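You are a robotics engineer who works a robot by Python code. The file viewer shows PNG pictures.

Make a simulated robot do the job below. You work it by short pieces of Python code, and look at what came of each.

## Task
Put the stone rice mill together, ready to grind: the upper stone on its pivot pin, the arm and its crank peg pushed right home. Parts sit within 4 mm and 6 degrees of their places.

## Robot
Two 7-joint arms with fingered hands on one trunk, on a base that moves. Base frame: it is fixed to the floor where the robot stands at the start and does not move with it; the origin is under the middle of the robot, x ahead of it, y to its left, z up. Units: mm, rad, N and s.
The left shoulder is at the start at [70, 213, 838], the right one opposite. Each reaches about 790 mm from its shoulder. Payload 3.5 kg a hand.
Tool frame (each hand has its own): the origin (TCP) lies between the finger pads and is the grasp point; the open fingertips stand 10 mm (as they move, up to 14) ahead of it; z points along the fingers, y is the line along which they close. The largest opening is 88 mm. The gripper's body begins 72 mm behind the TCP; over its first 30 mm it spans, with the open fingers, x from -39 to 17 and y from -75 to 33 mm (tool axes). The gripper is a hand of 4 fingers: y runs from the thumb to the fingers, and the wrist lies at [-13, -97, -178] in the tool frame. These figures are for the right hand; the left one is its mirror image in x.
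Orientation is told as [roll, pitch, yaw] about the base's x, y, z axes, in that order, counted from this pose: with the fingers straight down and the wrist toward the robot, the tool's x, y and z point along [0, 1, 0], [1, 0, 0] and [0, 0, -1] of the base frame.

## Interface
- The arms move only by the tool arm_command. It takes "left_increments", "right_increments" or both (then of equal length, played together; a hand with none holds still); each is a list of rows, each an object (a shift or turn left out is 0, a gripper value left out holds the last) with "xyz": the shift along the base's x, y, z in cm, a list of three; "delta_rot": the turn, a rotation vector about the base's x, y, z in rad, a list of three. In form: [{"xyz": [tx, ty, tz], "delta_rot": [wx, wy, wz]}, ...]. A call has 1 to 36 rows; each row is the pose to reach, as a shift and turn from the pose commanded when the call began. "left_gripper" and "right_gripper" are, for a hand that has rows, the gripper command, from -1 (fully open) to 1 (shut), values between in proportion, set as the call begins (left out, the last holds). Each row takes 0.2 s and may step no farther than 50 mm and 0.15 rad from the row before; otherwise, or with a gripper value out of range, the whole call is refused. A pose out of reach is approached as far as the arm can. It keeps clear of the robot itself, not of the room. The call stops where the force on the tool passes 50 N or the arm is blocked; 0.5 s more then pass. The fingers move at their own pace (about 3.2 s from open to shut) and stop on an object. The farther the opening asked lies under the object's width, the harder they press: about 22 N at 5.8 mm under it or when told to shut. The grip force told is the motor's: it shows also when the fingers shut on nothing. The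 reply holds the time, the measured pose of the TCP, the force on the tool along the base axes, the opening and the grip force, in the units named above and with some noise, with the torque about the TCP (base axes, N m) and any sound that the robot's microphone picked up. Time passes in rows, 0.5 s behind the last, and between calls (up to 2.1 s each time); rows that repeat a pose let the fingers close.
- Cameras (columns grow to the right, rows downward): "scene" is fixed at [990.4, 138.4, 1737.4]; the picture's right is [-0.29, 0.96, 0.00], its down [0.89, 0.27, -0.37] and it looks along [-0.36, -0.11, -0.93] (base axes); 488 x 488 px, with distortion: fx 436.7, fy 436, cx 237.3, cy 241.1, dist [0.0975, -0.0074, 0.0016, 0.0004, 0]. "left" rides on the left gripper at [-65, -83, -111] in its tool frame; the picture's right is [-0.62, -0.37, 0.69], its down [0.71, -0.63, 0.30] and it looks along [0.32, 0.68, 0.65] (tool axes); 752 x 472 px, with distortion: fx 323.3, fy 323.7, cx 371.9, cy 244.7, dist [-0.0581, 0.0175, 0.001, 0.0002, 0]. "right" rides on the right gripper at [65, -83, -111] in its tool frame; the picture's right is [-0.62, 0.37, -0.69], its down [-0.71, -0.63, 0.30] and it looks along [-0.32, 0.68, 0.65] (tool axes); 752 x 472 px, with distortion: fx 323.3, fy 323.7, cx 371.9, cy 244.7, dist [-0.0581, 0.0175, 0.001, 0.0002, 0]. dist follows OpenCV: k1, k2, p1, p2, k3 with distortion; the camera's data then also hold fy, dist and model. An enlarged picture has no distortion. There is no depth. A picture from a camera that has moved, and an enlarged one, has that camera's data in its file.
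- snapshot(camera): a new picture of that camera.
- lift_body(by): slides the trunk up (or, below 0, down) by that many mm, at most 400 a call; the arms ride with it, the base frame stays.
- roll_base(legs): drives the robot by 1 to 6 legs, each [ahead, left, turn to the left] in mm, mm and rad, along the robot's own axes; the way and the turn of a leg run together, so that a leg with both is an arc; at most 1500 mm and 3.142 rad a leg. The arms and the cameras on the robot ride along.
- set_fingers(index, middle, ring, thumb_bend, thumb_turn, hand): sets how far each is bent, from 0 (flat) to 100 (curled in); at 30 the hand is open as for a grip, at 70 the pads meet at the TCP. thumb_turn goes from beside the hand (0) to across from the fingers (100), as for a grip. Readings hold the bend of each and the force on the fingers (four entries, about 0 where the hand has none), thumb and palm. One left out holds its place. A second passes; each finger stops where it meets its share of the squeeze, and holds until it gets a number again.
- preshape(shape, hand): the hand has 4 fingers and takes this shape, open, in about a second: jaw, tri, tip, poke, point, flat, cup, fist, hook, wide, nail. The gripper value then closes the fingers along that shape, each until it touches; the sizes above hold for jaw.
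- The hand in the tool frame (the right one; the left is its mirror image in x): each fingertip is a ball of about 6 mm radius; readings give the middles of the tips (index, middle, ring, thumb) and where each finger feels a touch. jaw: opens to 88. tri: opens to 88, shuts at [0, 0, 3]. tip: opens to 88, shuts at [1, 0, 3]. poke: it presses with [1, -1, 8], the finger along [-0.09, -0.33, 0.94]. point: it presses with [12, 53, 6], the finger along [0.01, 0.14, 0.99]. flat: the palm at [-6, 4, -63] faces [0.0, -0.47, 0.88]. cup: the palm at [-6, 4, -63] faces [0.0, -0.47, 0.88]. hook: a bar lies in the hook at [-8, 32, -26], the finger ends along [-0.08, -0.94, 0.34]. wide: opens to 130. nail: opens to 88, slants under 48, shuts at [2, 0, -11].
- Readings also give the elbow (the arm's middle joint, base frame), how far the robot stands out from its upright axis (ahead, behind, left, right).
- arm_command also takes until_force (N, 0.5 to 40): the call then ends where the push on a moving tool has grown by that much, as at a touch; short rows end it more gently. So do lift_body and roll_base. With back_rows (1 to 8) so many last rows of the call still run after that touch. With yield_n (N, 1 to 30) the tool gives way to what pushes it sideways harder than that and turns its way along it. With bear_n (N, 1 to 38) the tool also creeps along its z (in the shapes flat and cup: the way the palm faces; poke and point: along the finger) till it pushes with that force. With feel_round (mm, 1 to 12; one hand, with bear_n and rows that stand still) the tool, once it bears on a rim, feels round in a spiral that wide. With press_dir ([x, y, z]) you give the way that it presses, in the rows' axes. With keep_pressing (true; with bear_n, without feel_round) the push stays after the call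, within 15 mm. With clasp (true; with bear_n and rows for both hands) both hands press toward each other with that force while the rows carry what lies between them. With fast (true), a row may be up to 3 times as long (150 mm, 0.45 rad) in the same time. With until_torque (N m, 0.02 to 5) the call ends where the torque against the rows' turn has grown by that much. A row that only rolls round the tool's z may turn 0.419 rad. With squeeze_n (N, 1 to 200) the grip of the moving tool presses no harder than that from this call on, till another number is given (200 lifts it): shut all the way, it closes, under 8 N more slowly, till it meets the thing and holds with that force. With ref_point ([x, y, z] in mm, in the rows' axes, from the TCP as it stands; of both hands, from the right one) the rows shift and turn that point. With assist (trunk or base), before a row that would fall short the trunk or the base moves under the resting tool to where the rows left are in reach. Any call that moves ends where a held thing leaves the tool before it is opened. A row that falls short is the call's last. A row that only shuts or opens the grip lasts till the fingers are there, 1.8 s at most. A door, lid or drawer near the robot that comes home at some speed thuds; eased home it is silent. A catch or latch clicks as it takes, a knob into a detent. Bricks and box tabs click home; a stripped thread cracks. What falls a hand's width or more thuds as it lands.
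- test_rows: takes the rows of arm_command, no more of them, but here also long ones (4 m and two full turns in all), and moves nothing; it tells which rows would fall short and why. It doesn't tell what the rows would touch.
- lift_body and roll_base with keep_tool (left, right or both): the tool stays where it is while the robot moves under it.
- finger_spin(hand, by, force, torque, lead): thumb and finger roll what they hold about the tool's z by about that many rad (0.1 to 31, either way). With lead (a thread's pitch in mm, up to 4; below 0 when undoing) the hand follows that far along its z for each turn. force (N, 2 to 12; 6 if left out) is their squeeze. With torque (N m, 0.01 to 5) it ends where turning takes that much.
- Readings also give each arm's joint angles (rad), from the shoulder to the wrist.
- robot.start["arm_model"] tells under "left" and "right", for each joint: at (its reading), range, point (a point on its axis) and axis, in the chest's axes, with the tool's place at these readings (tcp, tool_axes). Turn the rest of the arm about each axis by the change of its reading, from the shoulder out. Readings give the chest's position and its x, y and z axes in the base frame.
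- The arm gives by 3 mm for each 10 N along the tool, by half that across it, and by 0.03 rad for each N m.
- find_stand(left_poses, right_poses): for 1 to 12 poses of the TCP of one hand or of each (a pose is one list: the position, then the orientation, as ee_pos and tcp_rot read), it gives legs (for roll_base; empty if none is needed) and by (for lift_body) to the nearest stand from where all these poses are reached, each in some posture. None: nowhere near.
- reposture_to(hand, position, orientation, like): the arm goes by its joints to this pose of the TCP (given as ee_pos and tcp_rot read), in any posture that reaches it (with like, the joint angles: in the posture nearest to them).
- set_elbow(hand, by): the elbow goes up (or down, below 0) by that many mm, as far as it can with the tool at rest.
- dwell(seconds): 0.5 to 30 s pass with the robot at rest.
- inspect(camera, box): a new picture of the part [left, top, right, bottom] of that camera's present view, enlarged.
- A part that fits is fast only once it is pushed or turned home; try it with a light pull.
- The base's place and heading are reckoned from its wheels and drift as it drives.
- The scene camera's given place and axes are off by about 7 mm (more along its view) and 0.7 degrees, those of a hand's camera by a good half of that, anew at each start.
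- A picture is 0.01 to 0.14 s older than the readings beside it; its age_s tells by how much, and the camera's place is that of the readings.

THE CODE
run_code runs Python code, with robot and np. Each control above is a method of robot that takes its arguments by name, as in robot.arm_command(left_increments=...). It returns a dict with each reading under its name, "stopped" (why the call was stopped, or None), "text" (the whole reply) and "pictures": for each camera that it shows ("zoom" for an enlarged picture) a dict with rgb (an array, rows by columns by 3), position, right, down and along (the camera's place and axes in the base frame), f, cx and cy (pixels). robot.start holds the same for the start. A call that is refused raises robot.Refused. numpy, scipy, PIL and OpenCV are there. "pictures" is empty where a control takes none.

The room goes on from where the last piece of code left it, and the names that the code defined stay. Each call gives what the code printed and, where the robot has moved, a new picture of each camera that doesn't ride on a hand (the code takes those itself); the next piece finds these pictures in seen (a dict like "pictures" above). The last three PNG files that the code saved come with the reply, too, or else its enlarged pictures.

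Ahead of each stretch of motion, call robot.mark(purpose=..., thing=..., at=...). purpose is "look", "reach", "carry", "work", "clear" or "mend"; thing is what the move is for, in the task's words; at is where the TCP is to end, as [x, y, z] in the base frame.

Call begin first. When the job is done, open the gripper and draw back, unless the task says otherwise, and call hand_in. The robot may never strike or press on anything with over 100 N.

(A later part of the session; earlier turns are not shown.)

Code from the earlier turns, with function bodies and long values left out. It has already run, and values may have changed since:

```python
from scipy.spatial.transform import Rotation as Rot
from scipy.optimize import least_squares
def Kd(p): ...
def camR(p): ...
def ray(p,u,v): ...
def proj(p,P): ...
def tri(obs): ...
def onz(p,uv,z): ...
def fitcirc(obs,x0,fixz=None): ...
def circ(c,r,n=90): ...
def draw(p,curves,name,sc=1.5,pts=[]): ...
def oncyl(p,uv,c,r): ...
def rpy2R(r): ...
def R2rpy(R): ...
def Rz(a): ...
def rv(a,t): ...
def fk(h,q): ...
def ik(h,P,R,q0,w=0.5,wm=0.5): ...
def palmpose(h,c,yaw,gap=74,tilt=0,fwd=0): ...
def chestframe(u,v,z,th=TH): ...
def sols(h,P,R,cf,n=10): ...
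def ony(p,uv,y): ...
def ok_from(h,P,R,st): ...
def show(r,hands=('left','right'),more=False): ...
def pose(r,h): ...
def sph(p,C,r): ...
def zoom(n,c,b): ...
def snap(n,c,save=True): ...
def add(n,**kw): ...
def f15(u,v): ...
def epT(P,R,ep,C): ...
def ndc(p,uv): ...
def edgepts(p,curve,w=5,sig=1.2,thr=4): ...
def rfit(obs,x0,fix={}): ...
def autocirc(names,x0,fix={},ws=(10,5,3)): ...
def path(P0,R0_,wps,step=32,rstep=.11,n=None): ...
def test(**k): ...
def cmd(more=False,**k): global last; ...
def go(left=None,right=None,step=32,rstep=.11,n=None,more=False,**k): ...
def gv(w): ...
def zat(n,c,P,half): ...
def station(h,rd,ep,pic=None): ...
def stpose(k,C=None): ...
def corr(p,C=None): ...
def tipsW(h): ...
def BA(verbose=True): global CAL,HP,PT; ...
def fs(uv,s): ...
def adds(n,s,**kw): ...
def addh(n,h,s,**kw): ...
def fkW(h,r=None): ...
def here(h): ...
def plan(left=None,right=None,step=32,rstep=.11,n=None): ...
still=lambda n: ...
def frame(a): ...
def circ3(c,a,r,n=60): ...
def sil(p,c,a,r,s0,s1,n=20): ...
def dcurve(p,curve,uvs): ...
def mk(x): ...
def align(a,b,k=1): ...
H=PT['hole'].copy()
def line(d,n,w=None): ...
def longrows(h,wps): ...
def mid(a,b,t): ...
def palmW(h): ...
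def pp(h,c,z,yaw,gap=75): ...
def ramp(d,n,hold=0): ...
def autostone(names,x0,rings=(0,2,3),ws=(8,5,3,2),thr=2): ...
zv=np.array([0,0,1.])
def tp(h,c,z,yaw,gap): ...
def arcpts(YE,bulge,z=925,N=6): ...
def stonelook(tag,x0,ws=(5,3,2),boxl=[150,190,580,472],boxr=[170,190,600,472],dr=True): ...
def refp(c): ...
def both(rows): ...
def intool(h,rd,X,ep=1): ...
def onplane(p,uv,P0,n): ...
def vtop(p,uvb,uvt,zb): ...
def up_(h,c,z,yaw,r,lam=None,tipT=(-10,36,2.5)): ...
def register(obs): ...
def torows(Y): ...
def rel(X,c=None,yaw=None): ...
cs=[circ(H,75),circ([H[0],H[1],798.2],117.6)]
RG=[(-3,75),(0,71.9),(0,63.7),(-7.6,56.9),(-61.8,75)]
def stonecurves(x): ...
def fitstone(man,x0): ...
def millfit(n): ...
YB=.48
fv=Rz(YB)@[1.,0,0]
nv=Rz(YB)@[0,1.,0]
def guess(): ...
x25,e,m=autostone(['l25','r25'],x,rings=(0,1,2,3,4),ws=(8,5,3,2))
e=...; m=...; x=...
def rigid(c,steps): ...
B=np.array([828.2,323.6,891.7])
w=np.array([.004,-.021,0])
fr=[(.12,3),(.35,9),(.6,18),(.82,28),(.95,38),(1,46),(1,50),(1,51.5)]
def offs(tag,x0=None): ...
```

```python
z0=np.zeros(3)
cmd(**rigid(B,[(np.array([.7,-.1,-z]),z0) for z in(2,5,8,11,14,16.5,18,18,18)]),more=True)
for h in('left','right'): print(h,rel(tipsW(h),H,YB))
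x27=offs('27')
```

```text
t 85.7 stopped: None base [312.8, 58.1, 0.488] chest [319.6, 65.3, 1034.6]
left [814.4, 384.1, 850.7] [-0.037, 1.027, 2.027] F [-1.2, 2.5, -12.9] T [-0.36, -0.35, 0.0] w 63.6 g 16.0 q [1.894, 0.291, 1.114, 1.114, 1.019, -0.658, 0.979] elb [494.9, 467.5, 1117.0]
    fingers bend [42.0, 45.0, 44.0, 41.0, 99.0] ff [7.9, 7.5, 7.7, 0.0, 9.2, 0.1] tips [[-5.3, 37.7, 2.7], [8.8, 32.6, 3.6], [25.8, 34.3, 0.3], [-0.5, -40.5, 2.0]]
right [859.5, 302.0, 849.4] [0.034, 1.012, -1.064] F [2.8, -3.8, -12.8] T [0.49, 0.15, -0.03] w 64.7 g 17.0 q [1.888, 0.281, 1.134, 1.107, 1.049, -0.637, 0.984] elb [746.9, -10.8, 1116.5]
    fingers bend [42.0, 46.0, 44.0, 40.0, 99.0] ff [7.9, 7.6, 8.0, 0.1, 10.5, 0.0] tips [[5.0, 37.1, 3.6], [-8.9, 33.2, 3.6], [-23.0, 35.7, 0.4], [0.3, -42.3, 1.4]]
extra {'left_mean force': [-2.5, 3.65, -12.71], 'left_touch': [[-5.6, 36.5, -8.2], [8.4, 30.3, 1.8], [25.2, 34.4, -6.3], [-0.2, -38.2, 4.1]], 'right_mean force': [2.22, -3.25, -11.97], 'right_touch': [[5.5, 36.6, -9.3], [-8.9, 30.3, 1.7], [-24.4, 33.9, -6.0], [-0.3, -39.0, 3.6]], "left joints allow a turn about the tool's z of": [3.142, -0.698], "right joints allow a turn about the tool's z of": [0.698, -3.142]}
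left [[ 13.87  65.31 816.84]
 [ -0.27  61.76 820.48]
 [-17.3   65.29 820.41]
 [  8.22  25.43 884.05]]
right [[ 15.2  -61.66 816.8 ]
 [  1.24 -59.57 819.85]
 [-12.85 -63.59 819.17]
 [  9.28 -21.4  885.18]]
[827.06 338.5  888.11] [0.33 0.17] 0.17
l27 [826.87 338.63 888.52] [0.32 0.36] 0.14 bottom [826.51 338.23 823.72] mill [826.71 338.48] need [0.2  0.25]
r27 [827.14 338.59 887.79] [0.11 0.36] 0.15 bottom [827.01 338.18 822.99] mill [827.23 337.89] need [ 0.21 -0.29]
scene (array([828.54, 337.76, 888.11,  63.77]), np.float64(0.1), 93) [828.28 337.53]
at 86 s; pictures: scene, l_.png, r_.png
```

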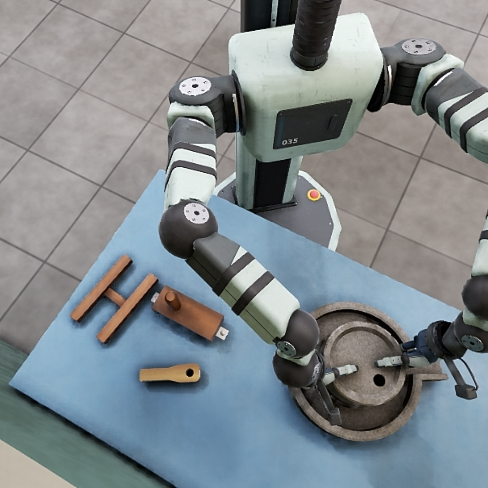

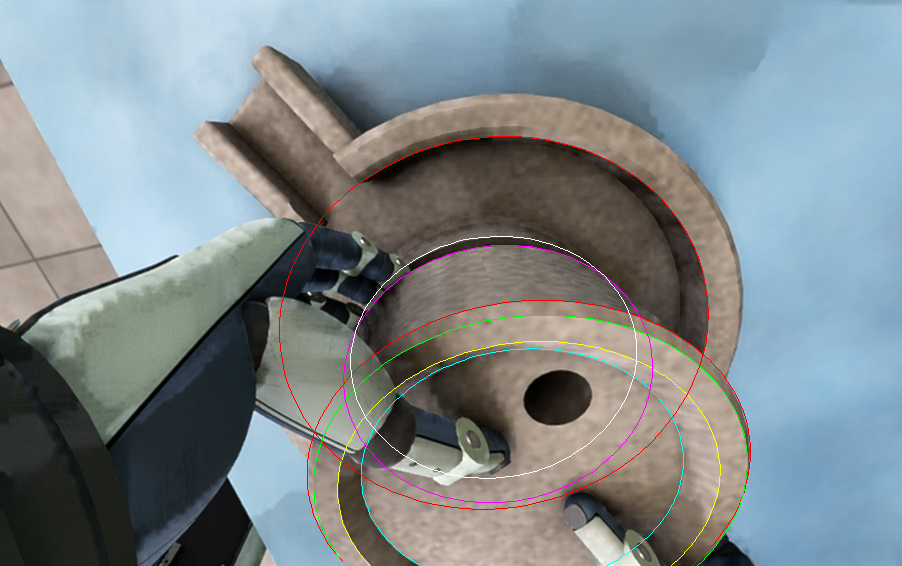

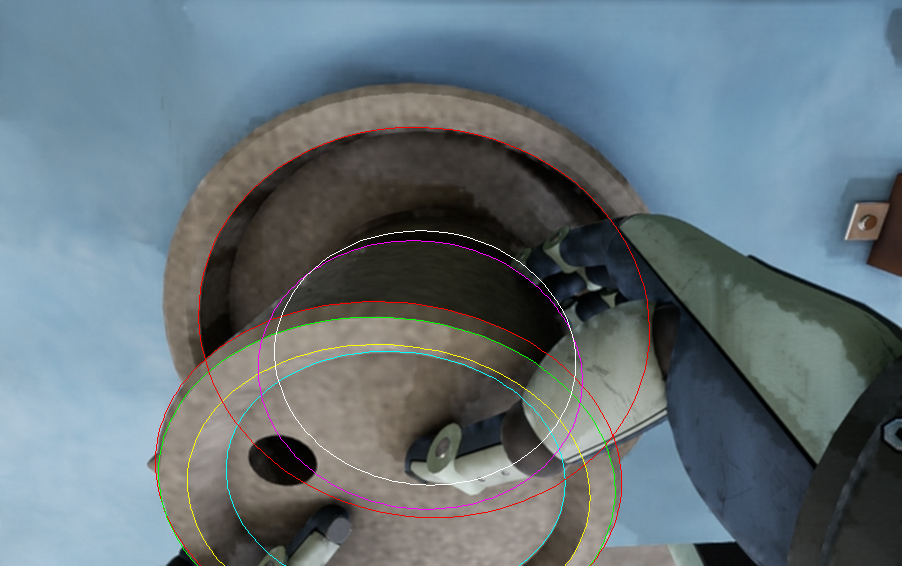

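```python
robot.mark(purpose='clear',thing='upper stone',at=(here('left')[0]+nv*28-zv*3).round().tolist())
for h in('left','right'):
    last=robot.set_fingers(thumb_bend=20,hand=h)
show(last,more=True)
out=[2,4,6,8,10,12,13.5,15,16.5,18,19.5,21,22.5,24,26,28,30]
cmd(left_increments=torows([np.r_[nv*d*.96-zv*min(3,1+.2*i),0,0,0] for i,d in enumerate(out)]),right_increments=torows([np.r_[-nv*d-zv*min(3,1+.2*i),0,0,0] for i,d in enumerate(out)]),more=True)
for h in('left','right'): print(h,rel(tipsW(h),H,YB))
x28=offs('28',np.r_[H[:2],876,0,0])
```

```text
t 88.3 stopped: None base [312.8, 58.1, 0.488] chest [318.6, 64.9, 1035.9]
left [816.1, 382.0, 849.6] [-0.043, 1.015, 2.018] F [-0.6, 3.4, -5.7] T [0.0, -0.17, -0.05] w 84.6 g 10.3 q [1.895, 0.278, 1.107, 1.103, 1.021, -0.66, 0.977] elb [497.5, 465.2, 1117.0]
    fingers bend [40.0, 43.0, 41.0, 18.0, 96.0] ff [4.6, 8.9, 6.0, 0.1, 0.0, 0.0] tips [[-5.3, 40.4, 2.2], [9.0, 36.6, 4.2], [24.9, 37.9, 1.3], [-1.6, -59.4, -1.7]]
right [859.1, 302.3, 849.3] [0.042, 1.0, -1.057] F [2.3, -3.7, -5.2] T [0.08, -0.07, 0.02] w 81.4 g 10.7 q [1.89, 0.265, 1.126, 1.096, 1.051, -0.639, 0.983] elb [749.4, -7.6, 1114.9]
    fingers bend [40.0, 43.0, 42.0, 27.0, 96.0] ff [11.3, 5.2, 4.5, 0.0, 0.0, 0.0] tips [[4.4, 39.5, 2.9], [-9.7, 33.9, 3.5], [-23.9, 38.1, -0.4], [0.8, -56.8, -1.1]]
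extra {'left_mean force': [-1.35, 3.45, -5.8], 'left_touch': [[-4.7, 39.8, -5.1], [8.6, 47.3, -5.7], [25.4, 39.3, -8.4], None], 'right_mean force': [1.98, -3.31, -7.22], 'right_touch': [[4.1, 41.5, 2.1], [-8.4, 45.6, -5.1], [-23.5, 37.7, -8.1], None]}
t 92.1 stopped: None base [312.8, 58.1, 0.488] chest [316.9, 63.3, 1035.1]
left [802.5, 404.5, 848.6] [-0.037, 1.014, 2.023] F [-0.6, -0.1, 0.9] T [-0.02, 0.05, 0.03] w 80.2 g 0.0 q [1.902, 0.332, 1.079, 1.121, 1.019, -0.675, 0.935] elb [484.5, 476.4, 1113.4]
    fingers bend [42.0, 43.0, 47.0, 23.0, 96.0] ff [0.0, 0.1, 0.0, 0.1, 0.0, 0.0] tips [[-4.9, 38.6, 1.9], [9.4, 35.3, 5.2], [24.8, 31.4, 0.4], [-0.9, -57.2, -1.7]]
right [869.4, 275.2, 848.4] [0.035, 0.997, -1.058] F [-0.3, -0.5, -0.1] T [-0.01, -0.04, 0.01] w 80.2 g 0.1 q [1.899, 0.328, 1.1, 1.122, 1.051, -0.651, 0.937] elb [752.1, -28.4, 1117.8]
    fingers bend [42.0, 45.0, 44.0, 21.0, 96.0] ff [0.1, 0.0, 0.1, 0.0, 0.1, 0.1] tips [[5.3, 36.6, 3.5], [-9.4, 32.4, 4.2], [-23.2, 34.3, -0.3], [1.0, -58.5, -1.2]]
extra {"left joints allow a turn about the tool's z of": [3.142, -0.698], "right joints allow a turn about the tool's z of": [0.698, -3.142]}
left [[ 11.8   91.98 815.01]
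 [ -2.49  87.37 815.78]
 [-18.02  89.31 821.32]
 [  6.4   44.47 898.19]]
right [[ 12.53 -89.36 815.64]
 [ -2.24 -86.55 818.5 ]
 [-16.04 -91.41 819.08]
 [  6.46 -41.8  898.01]]
[826.41 338.02 875.08] [0.04 0.12] 0.21
l28 [826.52 338.31 875.37] [0.09 0.1 ] 0.15 bottom [826.43 338.21 810.57] mill [827.21 339.07] need [0.78 0.87]
r28 [825.89 337.92 874.21] [0.04 0.15] 0.14 bottom [825.84 337.75 809.41] mill [827.13 337.46] need [ 1.29 -0.29]
scene (array([827.6 , 337.31, 875.08,  63.8 ]), np.float64(0.1), 96) [828.31 337.48]
at 92 s; pictures: scene, l_.png, r_.png
```

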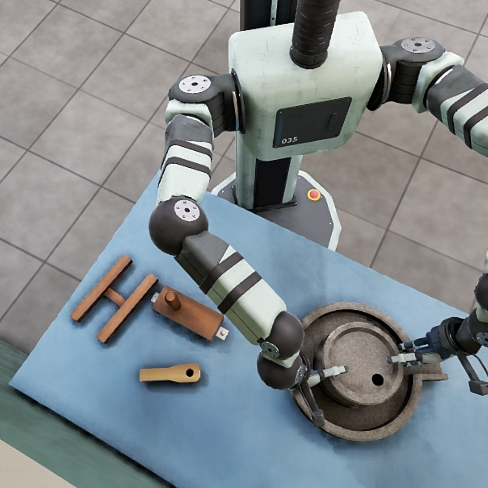

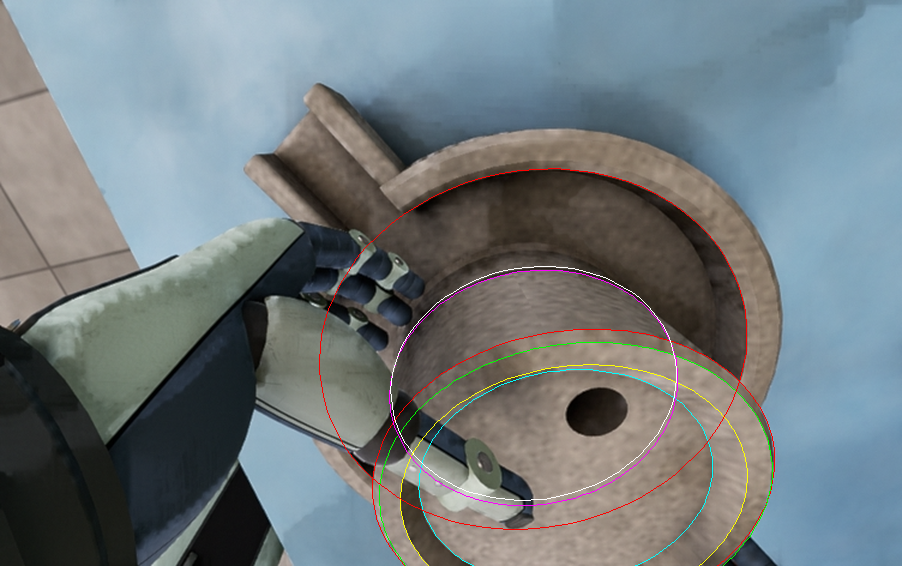

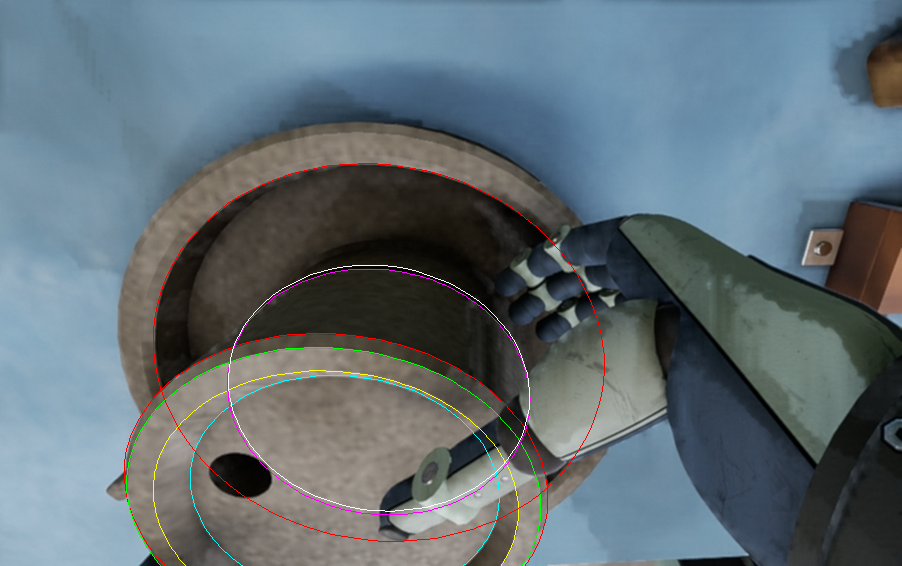

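```python
fd=tri([(corr('l28'),fs((597,411),1.2)),(corr('r28'),fs((240,474),1.2))]);print(fd,np.degrees(np.arctan2(*(fd[0]-x28[:3])[[1,0]])))
zat('s_arm','scene',[950,-25,765],41)
AH=PT['arm_hole']
def armcurves(h0,u,up=np.array([0,0,1.]),L=107.5,w=11.7,wh=18,back=21,t=23,s1=21,s2=47):
    v=np.cross(up,u);o=[(-back,-wh),(s1,-wh),(s2,-w),(L,-w),(L,w),(s2,w),(s1,wh),(-back,wh),(-back,-wh)]
    top=np.array([h0+u*a+v*b for a,b in o])
    dens=lambda c:np.concatenate([np.linspace(c[i],c[i+1],8) for i in range(len(c)-1)])
    return [dens(top),dens(top-up*t),circ3(h0,up,8)]
for uv in [(330,43),(337,86),(235,55),(243,100),(197,51),(208,116),(140,58),(153,120),(170,88)]: print(onz(corr('left21'),uv,765.7))
for uv in [(605,793),(605,858),(785,779),(787,855),(870,759),(872,870),(966,760),(968,868),(909,812)]: print('s',onz(corr('s21'),fs(uv,2),765.7))
ua=np.array([.323,-.946,0]);cs=armcurves(AH,ua)
draw(corr('s_arm'),cs,'a.png',2);draw(corr('l2_hold'),cs,'b.png',2);draw(corr('left9'),cs,'c.png',2)
```

```text
(array([849.38, 370.8 , 867.05]), array([0.2, 0.2])) 54.97280211989703
[980.42 -75.72 765.7 ]
[958.55 -84.   765.7 ]
[962.87 -20.29 765.7 ]
[938.58 -27.33 765.7 ]
[960.53   3.24 765.7 ]
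[924.36  -5.28 765.7 ]
[949.74  39.36 765.7 ]
[914.31  31.79 765.7 ]
[936.2   20.12 765.7 ]
s [959.7  -83.71 765.7 ]
s [979.78 -75.8  765.7 ]
s [937.3  -25.67 765.7 ]
s [960.81 -16.34 765.7 ]
s [922.46   0.31 765.7 ]
s [957.03  13.22 765.7 ]
s [913.15  32.36 765.7 ]
s [946.92  44.48 765.7 ]
s [935.3   19.09 765.7 ]
at 92 s; pictures: a.png, b.png, c.png
```

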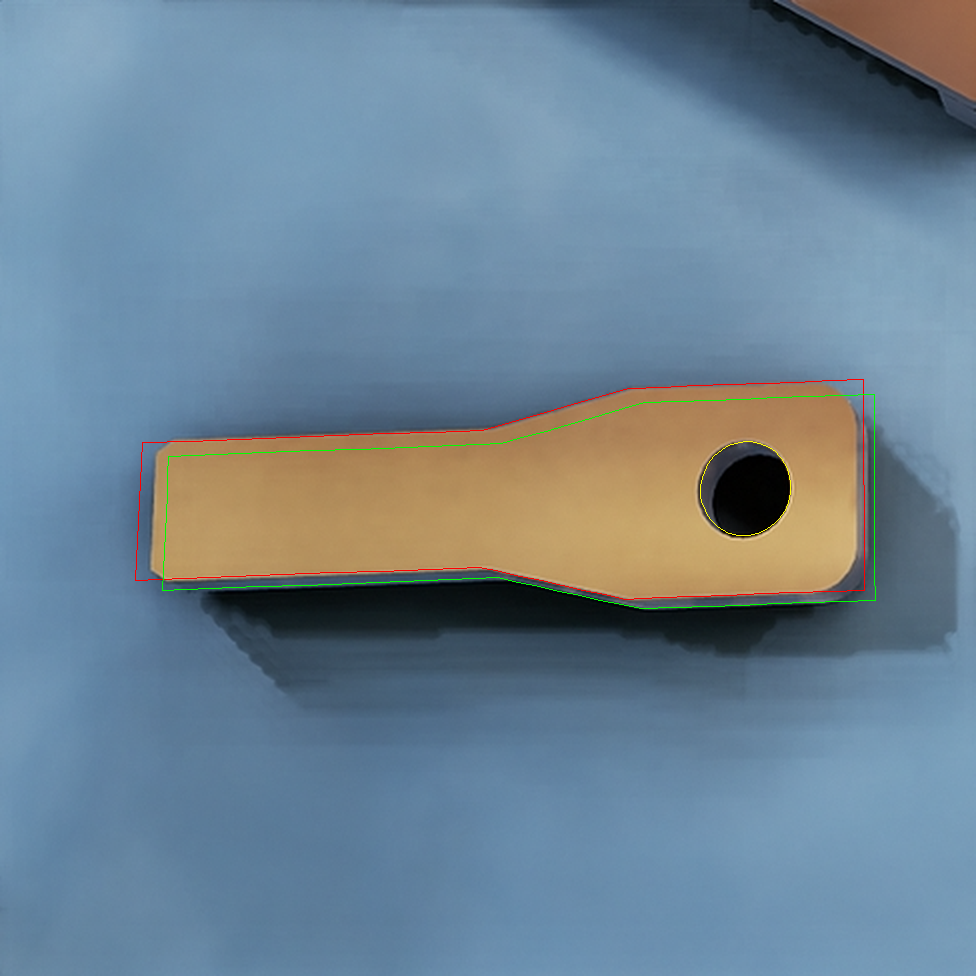

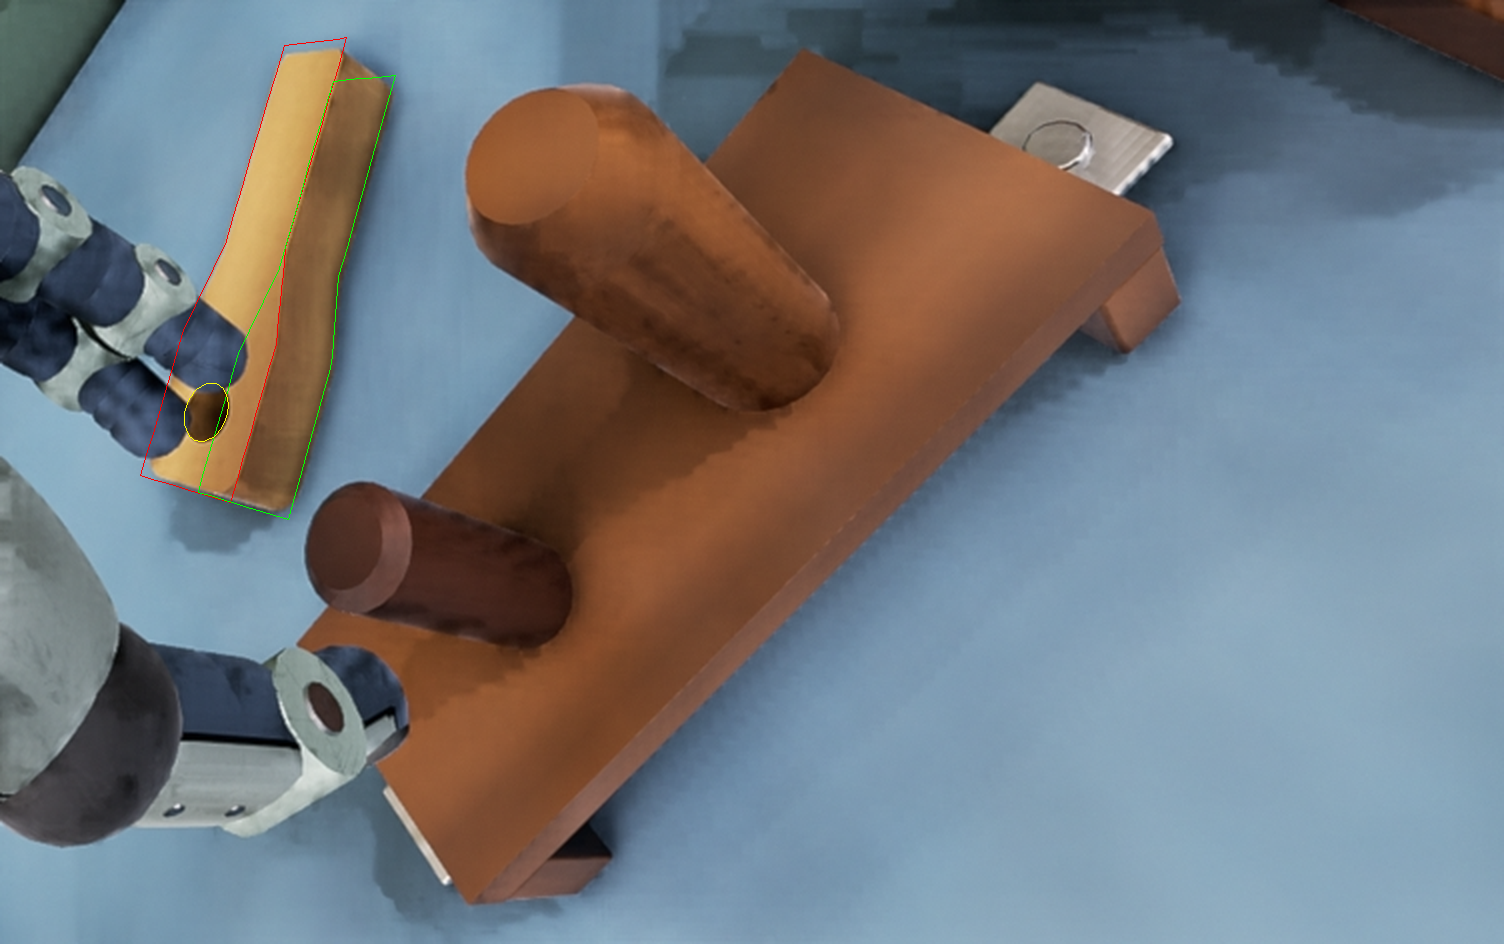

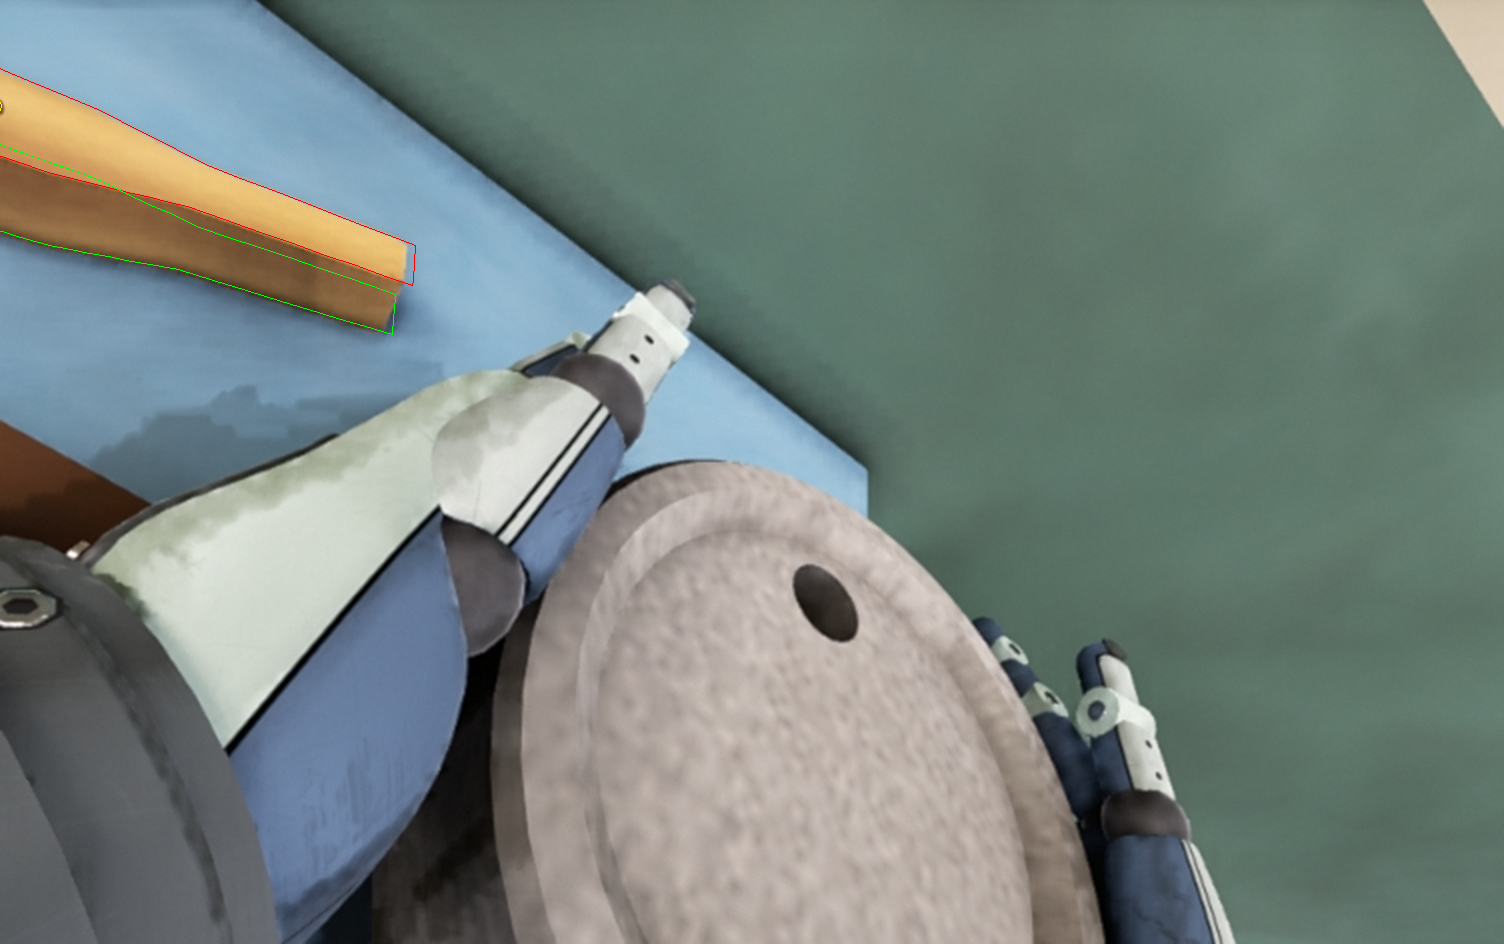

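```python
armcurves.__defaults__=(np.array([0,0,1.]),105,11.6,18,20,23,21,47)
MCn=np.array([827.4,337.7,0]);PH=np.radians(55.1);ui=np.array([np.cos(PH),np.sin(PH),0])
RA=rpy2R([0,0,.329]);PA=AH-5*ua;PA[2]=757
RI=rpy2R([0,0,PH+np.pi/2]);zs_=875.3-24.9
def ins_pose(gap): return MCn-ui*(74+gap+110)+[0,0,zs_+2.8]
r0=here('right');l0=here('left')
WR=[(r0[0]+zv*45-nv*15,r0[1]),(np.array([905,180,900.]),mid(r0,(PA,RA),.3)[1]),(PA+[0,15,85],mid(r0,(PA,RA),.93)[1]),(PA+[0,0,38],RA)]
LP=(np.array([655,410,915.]),rpy2R([0,0,.3]))
WL=[(l0[0]+zv*45+nv*15,l0[1]),(np.array([750,440,925.]),mid(l0,LP,.3)[1]),LP]
W2=WR+[(PA,RA),(PA+[0,0,130],RA),(np.array([800,120,900.]),rpy2R([0,0,1.5])),(ins_pose(15),RI),(ins_pose(-55),RI)]
t=robot.test_rows(left_increments=longrows('left',WL+[LP]*(len(W2)-3)),right_increments=longrows('right',W2));print(t['text'])
```

```text
right hand would fall short: row 8, 9 (row 8: joint 5, 7 at its end (1 is at the shoulder); short by 19.0 mm and 0.838 rad; another posture of the arm reaches the last pose; with assist the robot looks for a place from which the rows are in reach)
left fingertips at the last pose, as now bent (base frame): [[695.0, 416.0, 912.0], [688.0, 428.0, 909.0], [679.0, 443.0, 913.0], [603.0, 392.0, 916.0]]
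right fingertips at the last pose, as now bent (base frame): [[723.0, 248.0, 850.0], [735.0, 257.0, 849.0], [742.0, 270.0, 853.0], [803.0, 197.0, 855.0]]
at 92 s; pictures: scene
```

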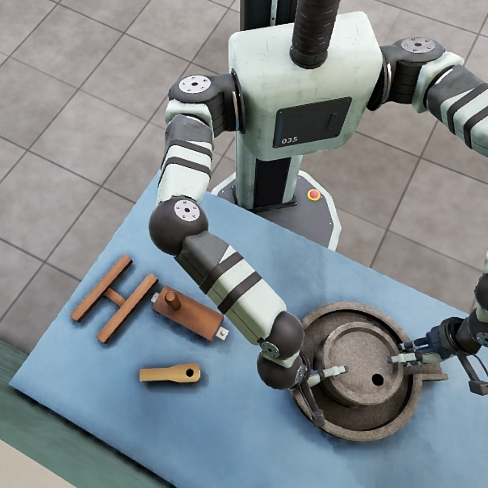

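```python
def leaned(yaw,lean): 
    R=rpy2R([0,0,yaw]);return R@rv([0,1,0],-lean)
print(leaned(.329,.4)[:,2])
cf=(np.array(last['chest position']),Rz(.488))
for ln in(0,.3,.45,.6):
    RA=leaned(.329,ln);RI=leaned(PH+np.pi/2,ln)
    WR=[(r0[0]+zv*45-nv*15,r0[1]),(np.array([905,180,900.]),mid(r0,(PA,RA),.3)[1]),(PA+[0,15,85],mid(r0,(PA,RA),.93)[1]),(PA+[0,0,38],RA)]
    W2=WR+[(PA,RA),(PA+[0,0,130],RA),(np.array([860,80,900.]),leaned(1.0,ln)),(np.array([780,130,900.]),leaned(1.7,ln)),(ins_pose(15),RI),(ins_pose(-55),RI)]
    P,R=here('right');Y=[np.r_[p_-P,Rot.from_matrix(r_@R.T).as_rotvec()] for p_,r_ in W2]
    for i in range(1,len(Y)):
        w=Y[i][3:];n_=np.linalg.norm(w)
        if n_>1:
            w2=w*(1-2*np.pi/n_)
            if np.linalg.norm(w2-Y[i-1][3:])<np.linalg.norm(w-Y[i-1][3:]): Y[i][3:]=w2
    t=robot.test_rows(right_increments=torows(Y),left_increments=longrows('left',WL+[LP]*(len(W2)-3)));print(ln,t['text'].split('\nleft fingertips')[0])
    for nm,(P_,R_) in(('pick',(PA,RA)),('ins',(ins_pose(15),RI))):
        for q,m,e in sols('right',P_,R_,cf,6): print('    ',nm,q,round(m,2),e.round())
```

```text
[ 0.13 -0.37 -0.92]
0 every row is in reach
     pick [ 2.16  0.88  0.53  1.88  0.59  0.36 -0.58] 0.64 [ 247. -432. 1125.]
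     pick [ 2.17 -0.06 -0.49  1.89 -0.42  0.32  0.06] 0.34 [ 325. -209. 1183.]
     ins [ 2.26  0.53  0.71  1.88  0.31 -0.82 -2.  ] 0.63 [ 285. -345. 1188.]
0.3 every row is in reach
     pick [ 2.16  0.53  0.42  1.87  0.76  0.42 -0.33] 0.64 [ 299. -351. 1160.]
     pick [ 0.52  0.54  2.57  1.81 -1.21  1.69  2.52] 0.0 [ 219. -351.  821.]
     pick [ 1.87  0.83  0.98  1.83  1.11  0.59 -0.56] 0.35 [ 281. -414. 1085.]
     ins [ 2.44  0.55  0.45  2.1  -0.01 -0.52 -2.09] 0.41 [ 254. -356. 1217.]
     ins [-1.01  2.33 -2.16  2.09  0.54 -0.49 -2.24] 0.14 [ 262. -411. 1140.]
     ins [ 2.08  0.83  1.06  2.08  0.6  -0.49 -2.26] 0.43 [ 264. -415. 1130.]
0.45 every row is in reach
     pick [ 2.14  0.32  0.34  1.85  0.82  0.39 -0.2 ] 0.65 [ 320. -296. 1167.]
     ins [ 2.46  0.63  0.42  2.19 -0.04 -0.38 -2.22] 0.32 [ 243. -376. 1210.]
0.6 every row is in reach
     pick [ 2.09  0.16  0.31  1.81  0.92  0.36 -0.12] 0.54 [ 335. -252. 1159.]
     pick [ 0.84  0.75  1.92  1.78 -1.12  1.79  2.91] 0.1 [ 250. -394.  887.]
     ins [ 2.54  0.46  0.13  2.27 -0.42 -0.23 -2.31] 0.24 [ 243. -340. 1239.]
     ins [ 2.01  1.03  1.1   2.27  0.5  -0.23 -2.47] 0.25 [ 231. -453. 1097.]
     ins [-0.99  2.16 -2.24  2.27  0.38 -0.24 -2.45] 0.16 [ 230. -446. 1121.]
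at 92 s; pictures: scene
```

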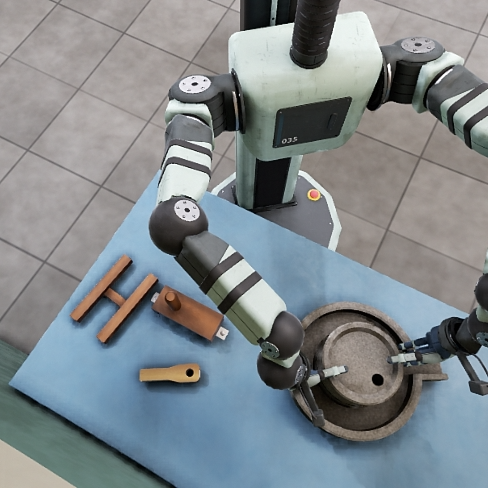

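```python
RA=leaned(.329,0);RI=leaned(PH+np.pi/2,0)
robot.mark(purpose='reach',thing='arm',at=PA.round().tolist())
WR=[(r0[0]+zv*40-nv*18,r0[1]),(np.array([905,180,900.]),mid(r0,(PA,RA),.3)[1]),(PA+[0,20,85],mid(r0,(PA,RA),.92)[1]),(PA+[0,0,38],RA)]
WL=[(l0[0]+zv*30+nv*18,l0[1]),(np.array([750,455,915.]),mid(l0,LP,.25)[1]),LP]
kw=plan(left=WL,right=WR,step=28,rstep=.1)
for h,a0 in(('left',l0),('right',r0)):
    tips=np.array(last[h+'_fingertips']);mn=1e9
    for row in kw[h+'_increments']:
        X=tips@(Rot.from_rotvec(row['delta_rot']).as_matrix()@a0[1]).T+a0[0]+np.array(row['xyz'])*10
        d=np.hypot(np.maximum(np.linalg.norm((X-MCn)[:,:2],axis=1)-75,0),np.maximum(X[:,2]-875,0));mn=min(mn,d.min())
    print(h,'nearest tip to stone',mn)
cmd(**kw)
last=robot.preshape(shape='jaw',hand='right');show(last,['right'],True)
snap('left30','left');zoom('r30','right',[150,150,480,440]);p=corr('r30')
draw(p,armcurves(AH,ua)+[sph(p,t,6) for t in tipsW('right')],'a.png',1.5)
```

```text
left nearest tip to stone 14.66762412736712
right nearest tip to stone 13.619902414973794
t 97.3 stopped: None base [312.8, 58.1, 0.488] chest [316.1, 62.2, 1035.3]
left [656.7, 408.5, 914.8] [0.002, -0.003, 0.296] F [-0.3, 0.4, -0.2] T [0.01, -0.01, -0.02] w 80.3 g 0.0 q [2.552, 0.616, 0.824, 2.22, 0.859, 0.073, -0.264] elb [343.6, 490.3, 1234.1]
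right [937.3, 23.1, 794.9] [-0.001, 0.008, 0.332] F [0.0, -0.1, 0.9] T [0.02, -0.03, -0.01] w 79.1 g 0.1 q [2.323, 0.84, 0.443, 1.901, 0.618, 0.264, -0.532] elb [724.1, -202.0, 1152.5]
extra {"left joints allow a turn about the tool's z of": [3.491, -1.92], "right joints allow a turn about the tool's z of": [4.363, -4.014]}
t 98.2 stopped: None base [312.8, 58.1, 0.488] chest [316.1, 62.1, 1035.3]
right [937.4, 23.2, 795.2] [-0.003, 0.01, 0.331] F [-0.3, 0.5, 0.4] T [-0.01, -0.04, -0.05] w 80.8 g 0.1 q [2.323, 0.84, 0.443, 1.901, 0.618, 0.264, -0.531] elb [724.1, -202.0, 1152.5]
    jaw bend [31.0, 30.0, 31.0, 35.0, 97.0] ff [0.1, 0.0, 0.1, 0.0, 0.0, 0.0] tips [[5.6, 49.4, 2.5], [-9.7, 49.7, 4.0], [-22.9, 49.2, 0.4], [-0.2, -51.1, 0.8]]
at 99 s; pictures: scene, left30.png, a.png
```

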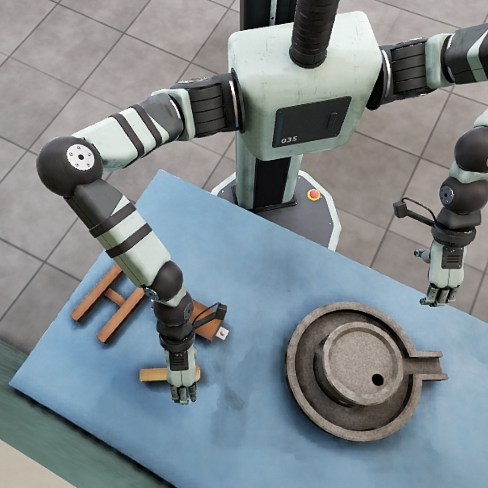

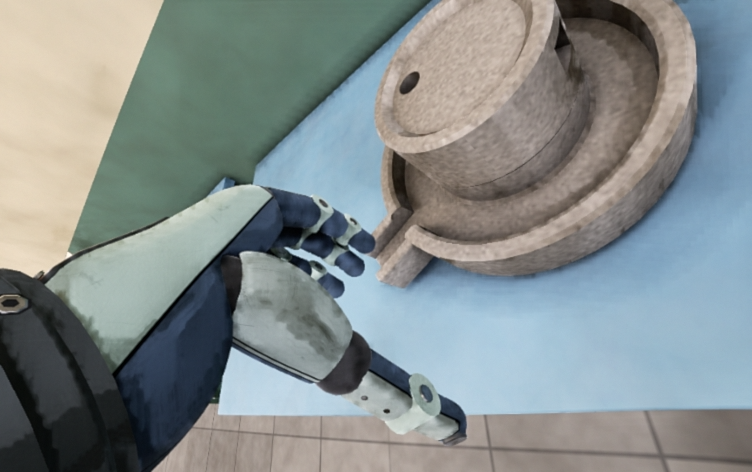

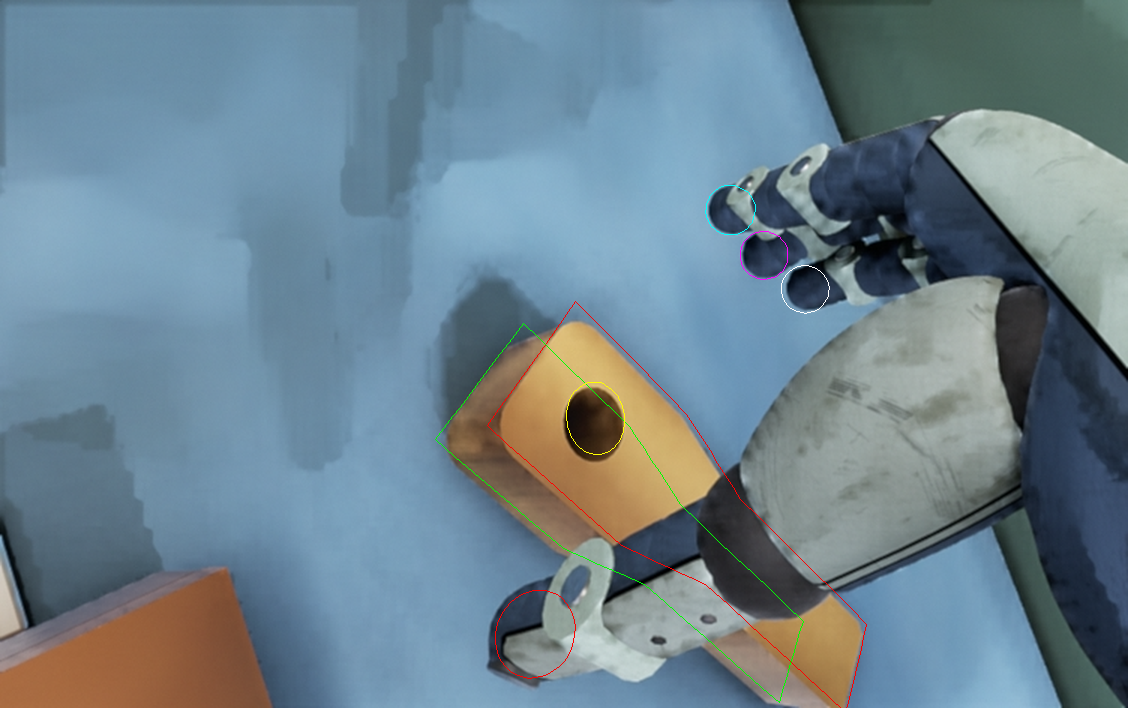

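```python
h_=onz(corr('r30'),fs((594,424),1.5),AH[2]);print(h_-AH)
PA=h_-5*ua;PA[2]=757
go(right=[(PA,RA)],step=13,right_gripper=gv(52),squeeze_n=200)
cmd(right_increments=still(1),right_gripper=1,more=True)
zoom('r31','right',[220,190,520,400]);p=corr('r31')
draw(p,armcurves(h_,ua)+[sph(p,t,6) for t in tipsW('right')],'a.png',1.5)
```

```text
[-1.35 -0.72  0.  ]
t 102.7 stopped: None base [312.8, 58.1, 0.488] chest [315.8, 62.8, 1036.1]
right [934.9, 21.2, 756.2] [-0.003, 0.001, 0.324] F [0.2, -0.1, 0.6] T [0.02, -0.04, -0.01] w 51.3 g 0.0 q [2.206, 0.846, 0.452, 1.885, 0.55, 0.351, -0.548] elb [733.3, -197.1, 1137.7]
extra {"right joints allow a turn about the tool's z of": [2.094, -4.014]}
t 104.3 stopped: None base [312.8, 58.1, 0.488] chest [315.9, 62.7, 1036.1]
right [934.8, 21.1, 756.2] [-0.001, 0.001, 0.324] F [-0.1, 0.4, -0.8] T [0.0, 0.01, 0.03] w 28.4 g 21.9 q [2.206, 0.846, 0.452, 1.887, 0.55, 0.351, -0.55] elb [732.7, -199.0, 1136.1]
    jaw bend [57.0, 57.0, 58.0, 55.0, 100.0] ff [12.7, 6.0, 2.5, 0.0, 21.2, 0.1] tips [[4.0, 21.2, 2.5], [-10.5, 20.0, 2.8], [-23.2, 20.2, 0.2], [1.1, -21.5, 2.1]]
extra {'left_mean force': [-0.02, -0.22, -0.15], 'right_mean force': [0.15, -0.04, 0.21], 'right_touch': [[5.4, 18.4, 2.8], [-10.7, 17.1, 2.3], [-23.2, 16.1, 0.0], [1.2, -19.7, 1.7]], "right joints allow a turn about the tool's z of": [2.094, -4.014]}
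at 104 s; pictures: scene, a.png
```

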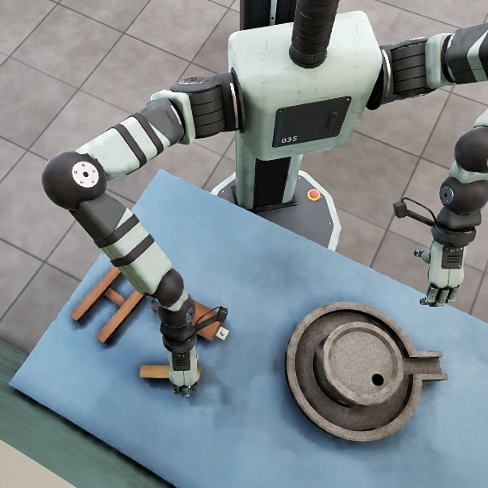

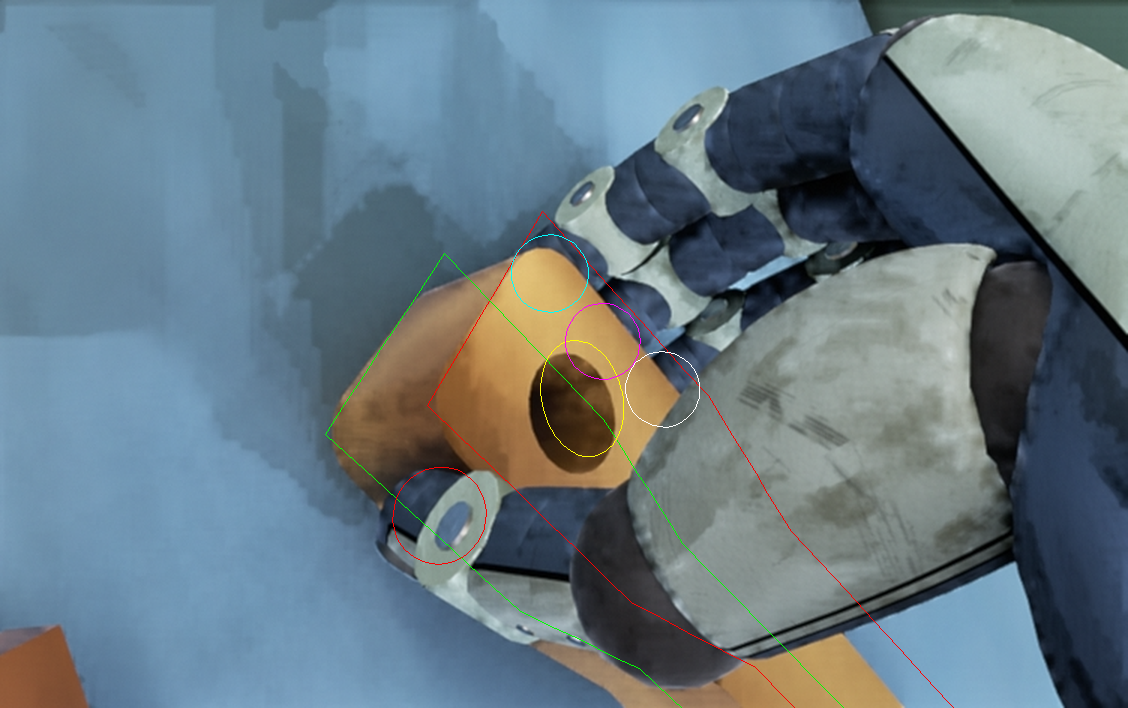

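```python
zat('s31','scene',[950,-25,765],41);zoom('r31b','right',[260,240,520,472])
def armpose(x):
    Q=Rot.from_euler('ZYX',[x[3],x[4],x[5]]).as_matrix();return np.array(x[:3]),Q[:,0],Q[:,2]
h2=onz(corr('r31'),fs((573,412),1.5),AH[2]);x=np.r_[h2,np.radians(-71.1-4),0,0];print(h2)
draw(corr('s31'),armcurves(*armpose(x)),'a.png',1.5);draw(corr('r31b'),armcurves(*armpose(x)),'b.png',1.5)
```

```text
[930.8   18.06 765.65]
at 104 s; pictures: a.png, b.png
```

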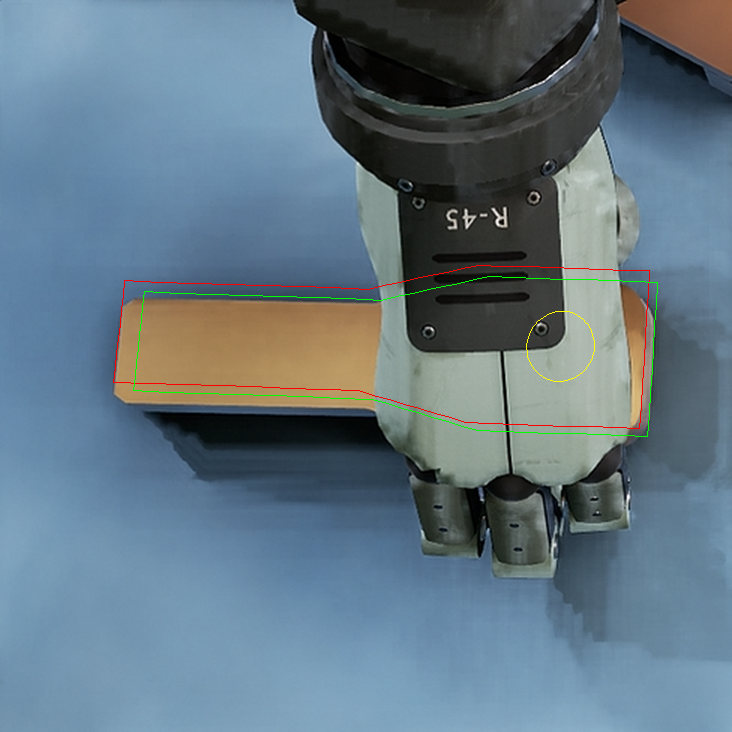

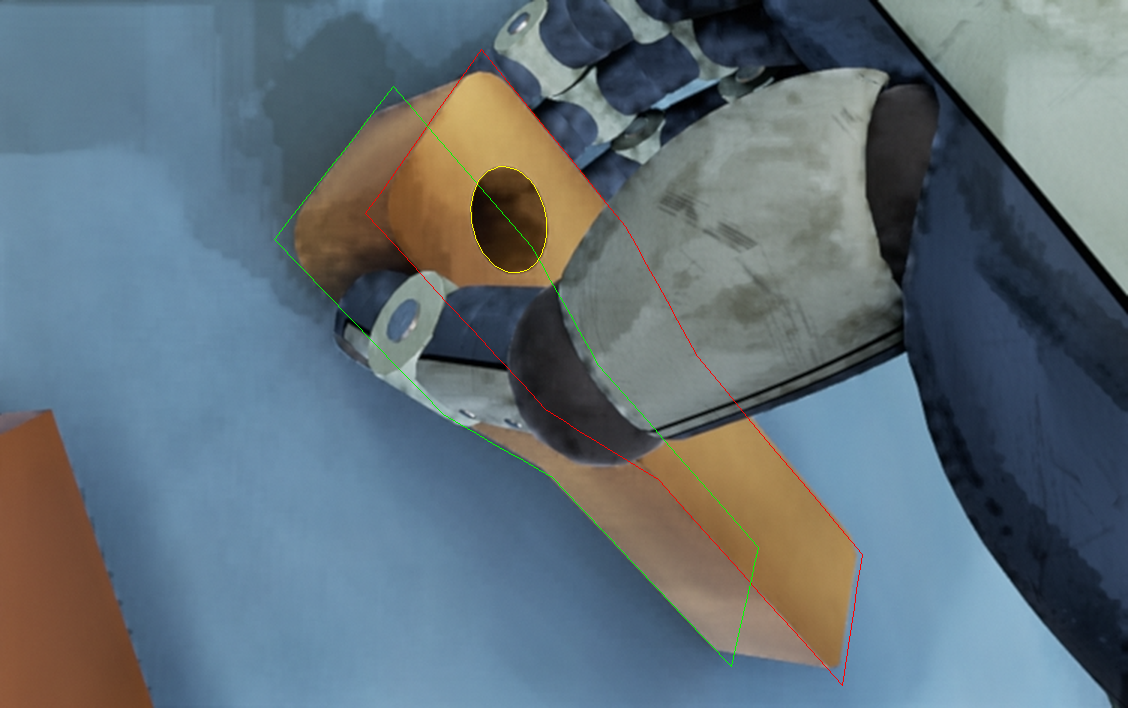

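```python
P,R=here('right');h0,u0,up0=armpose(x)
AT=dict(h=R.T@(h0-P),Q=R.T@np.c_[u0,np.cross(up0,u0),up0]);print(AT)
def tool_for_arm(gap,dz=0,dl=0,pitch=0):
    Q=Rz(PH)@rv([0,1,0],pitch);tipc=MCn-ui*(74+gap)+zv*(zs_+dz)+np.cross(zv,ui)*dl
    hh=tipc-Q[:,0]*105+Q[:,2]*11.5;R=Q@AT['Q'].T;return hh-R@AT['h'],R
robot.mark(purpose='carry',thing='arm',at=tool_for_arm(-45)[0].round().tolist())
go(right=[(P+[0,0,35],R),(P+[-12,12,90],rpy2R([0,0,.55])),([850,85,872],rpy2R([0,0,1.2])),([765,125,868],rpy2R([0,0,1.95])),tool_for_arm(25)],step=26,rstep=.1,more=True)
zoom('r32','right',[260,240,560,472]);zoom('l32','left',[500,0,690,120]);zat('s32','scene',MCn-ui*90+zv*860,50)
def sockcurves(c=None,ph=None,z=None):
    c=MCn if c is None else c;ph=PH if ph is None else ph;z=zs_ if z is None else z
    u=np.array([np.cos(ph),np.sin(ph),0]);v=np.cross(zv,u);m=np.array([c[0],c[1],z])-u*74.0
    return [np.array([m+v*a+zv*b for a,b in[(12.1,12.1),(-12.1,12.1),(-12.1,-12.1),(12.1,-12.1),(12.1,12.1)]])]
def heldarm():
    P,R=here('right');Q=R@AT['Q'];return P+R@AT['h'],Q[:,0],Q[:,2]
for n,f_,s_ in(('r32','a.png',2),('l32','b.png',1.5),('s32','c.png',2)): draw(corr(n),armcurves(*heldarm())+sockcurves()+[circ([*MCn[:2],872.3],75)],f_,s_)
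```

```text
{'h': array([-3.76, -2.56, -8.37]), 'Q': array([[-1.  , -0.06, -0.  ],
       [-0.06,  1.  , -0.  ],
       [ 0.  , -0.  , -1.  ]])}
t 110.0 stopped: None base [312.8, 58.1, 0.488] chest [316.5, 63.1, 1035.6]
right [707.1, 167.4, 853.4] [0.003, -0.003, 2.603] F [1.1, -0.2, -0.8] T [-0.03, 0.01, -0.01] w 27.4 g 22.3 q [2.316, 0.483, 0.627, 1.899, 0.215, -0.859, -2.005] elb [721.1, -101.0, 1200.0]
    jaw bend [57.0, 57.0, 57.0, 55.0, 100.0] ff [11.8, 6.8, 3.6, 0.0, 22.1, 0.0] tips [[4.9, 20.0, 2.8], [-8.9, 20.6, 3.1], [-23.2, 20.2, 0.2], [-0.4, -21.9, 1.9]]
extra {'right_touch': [[4.7, 17.5, 2.9], [-9.3, 17.7, 3.0], [-23.1, 17.1, -0.4], [0.3, -18.4, 2.9]], "right joints allow a turn about the tool's z of": [5.585, -1.396]}
at 110 s; pictures: scene, a.png, b.png, c.png
```

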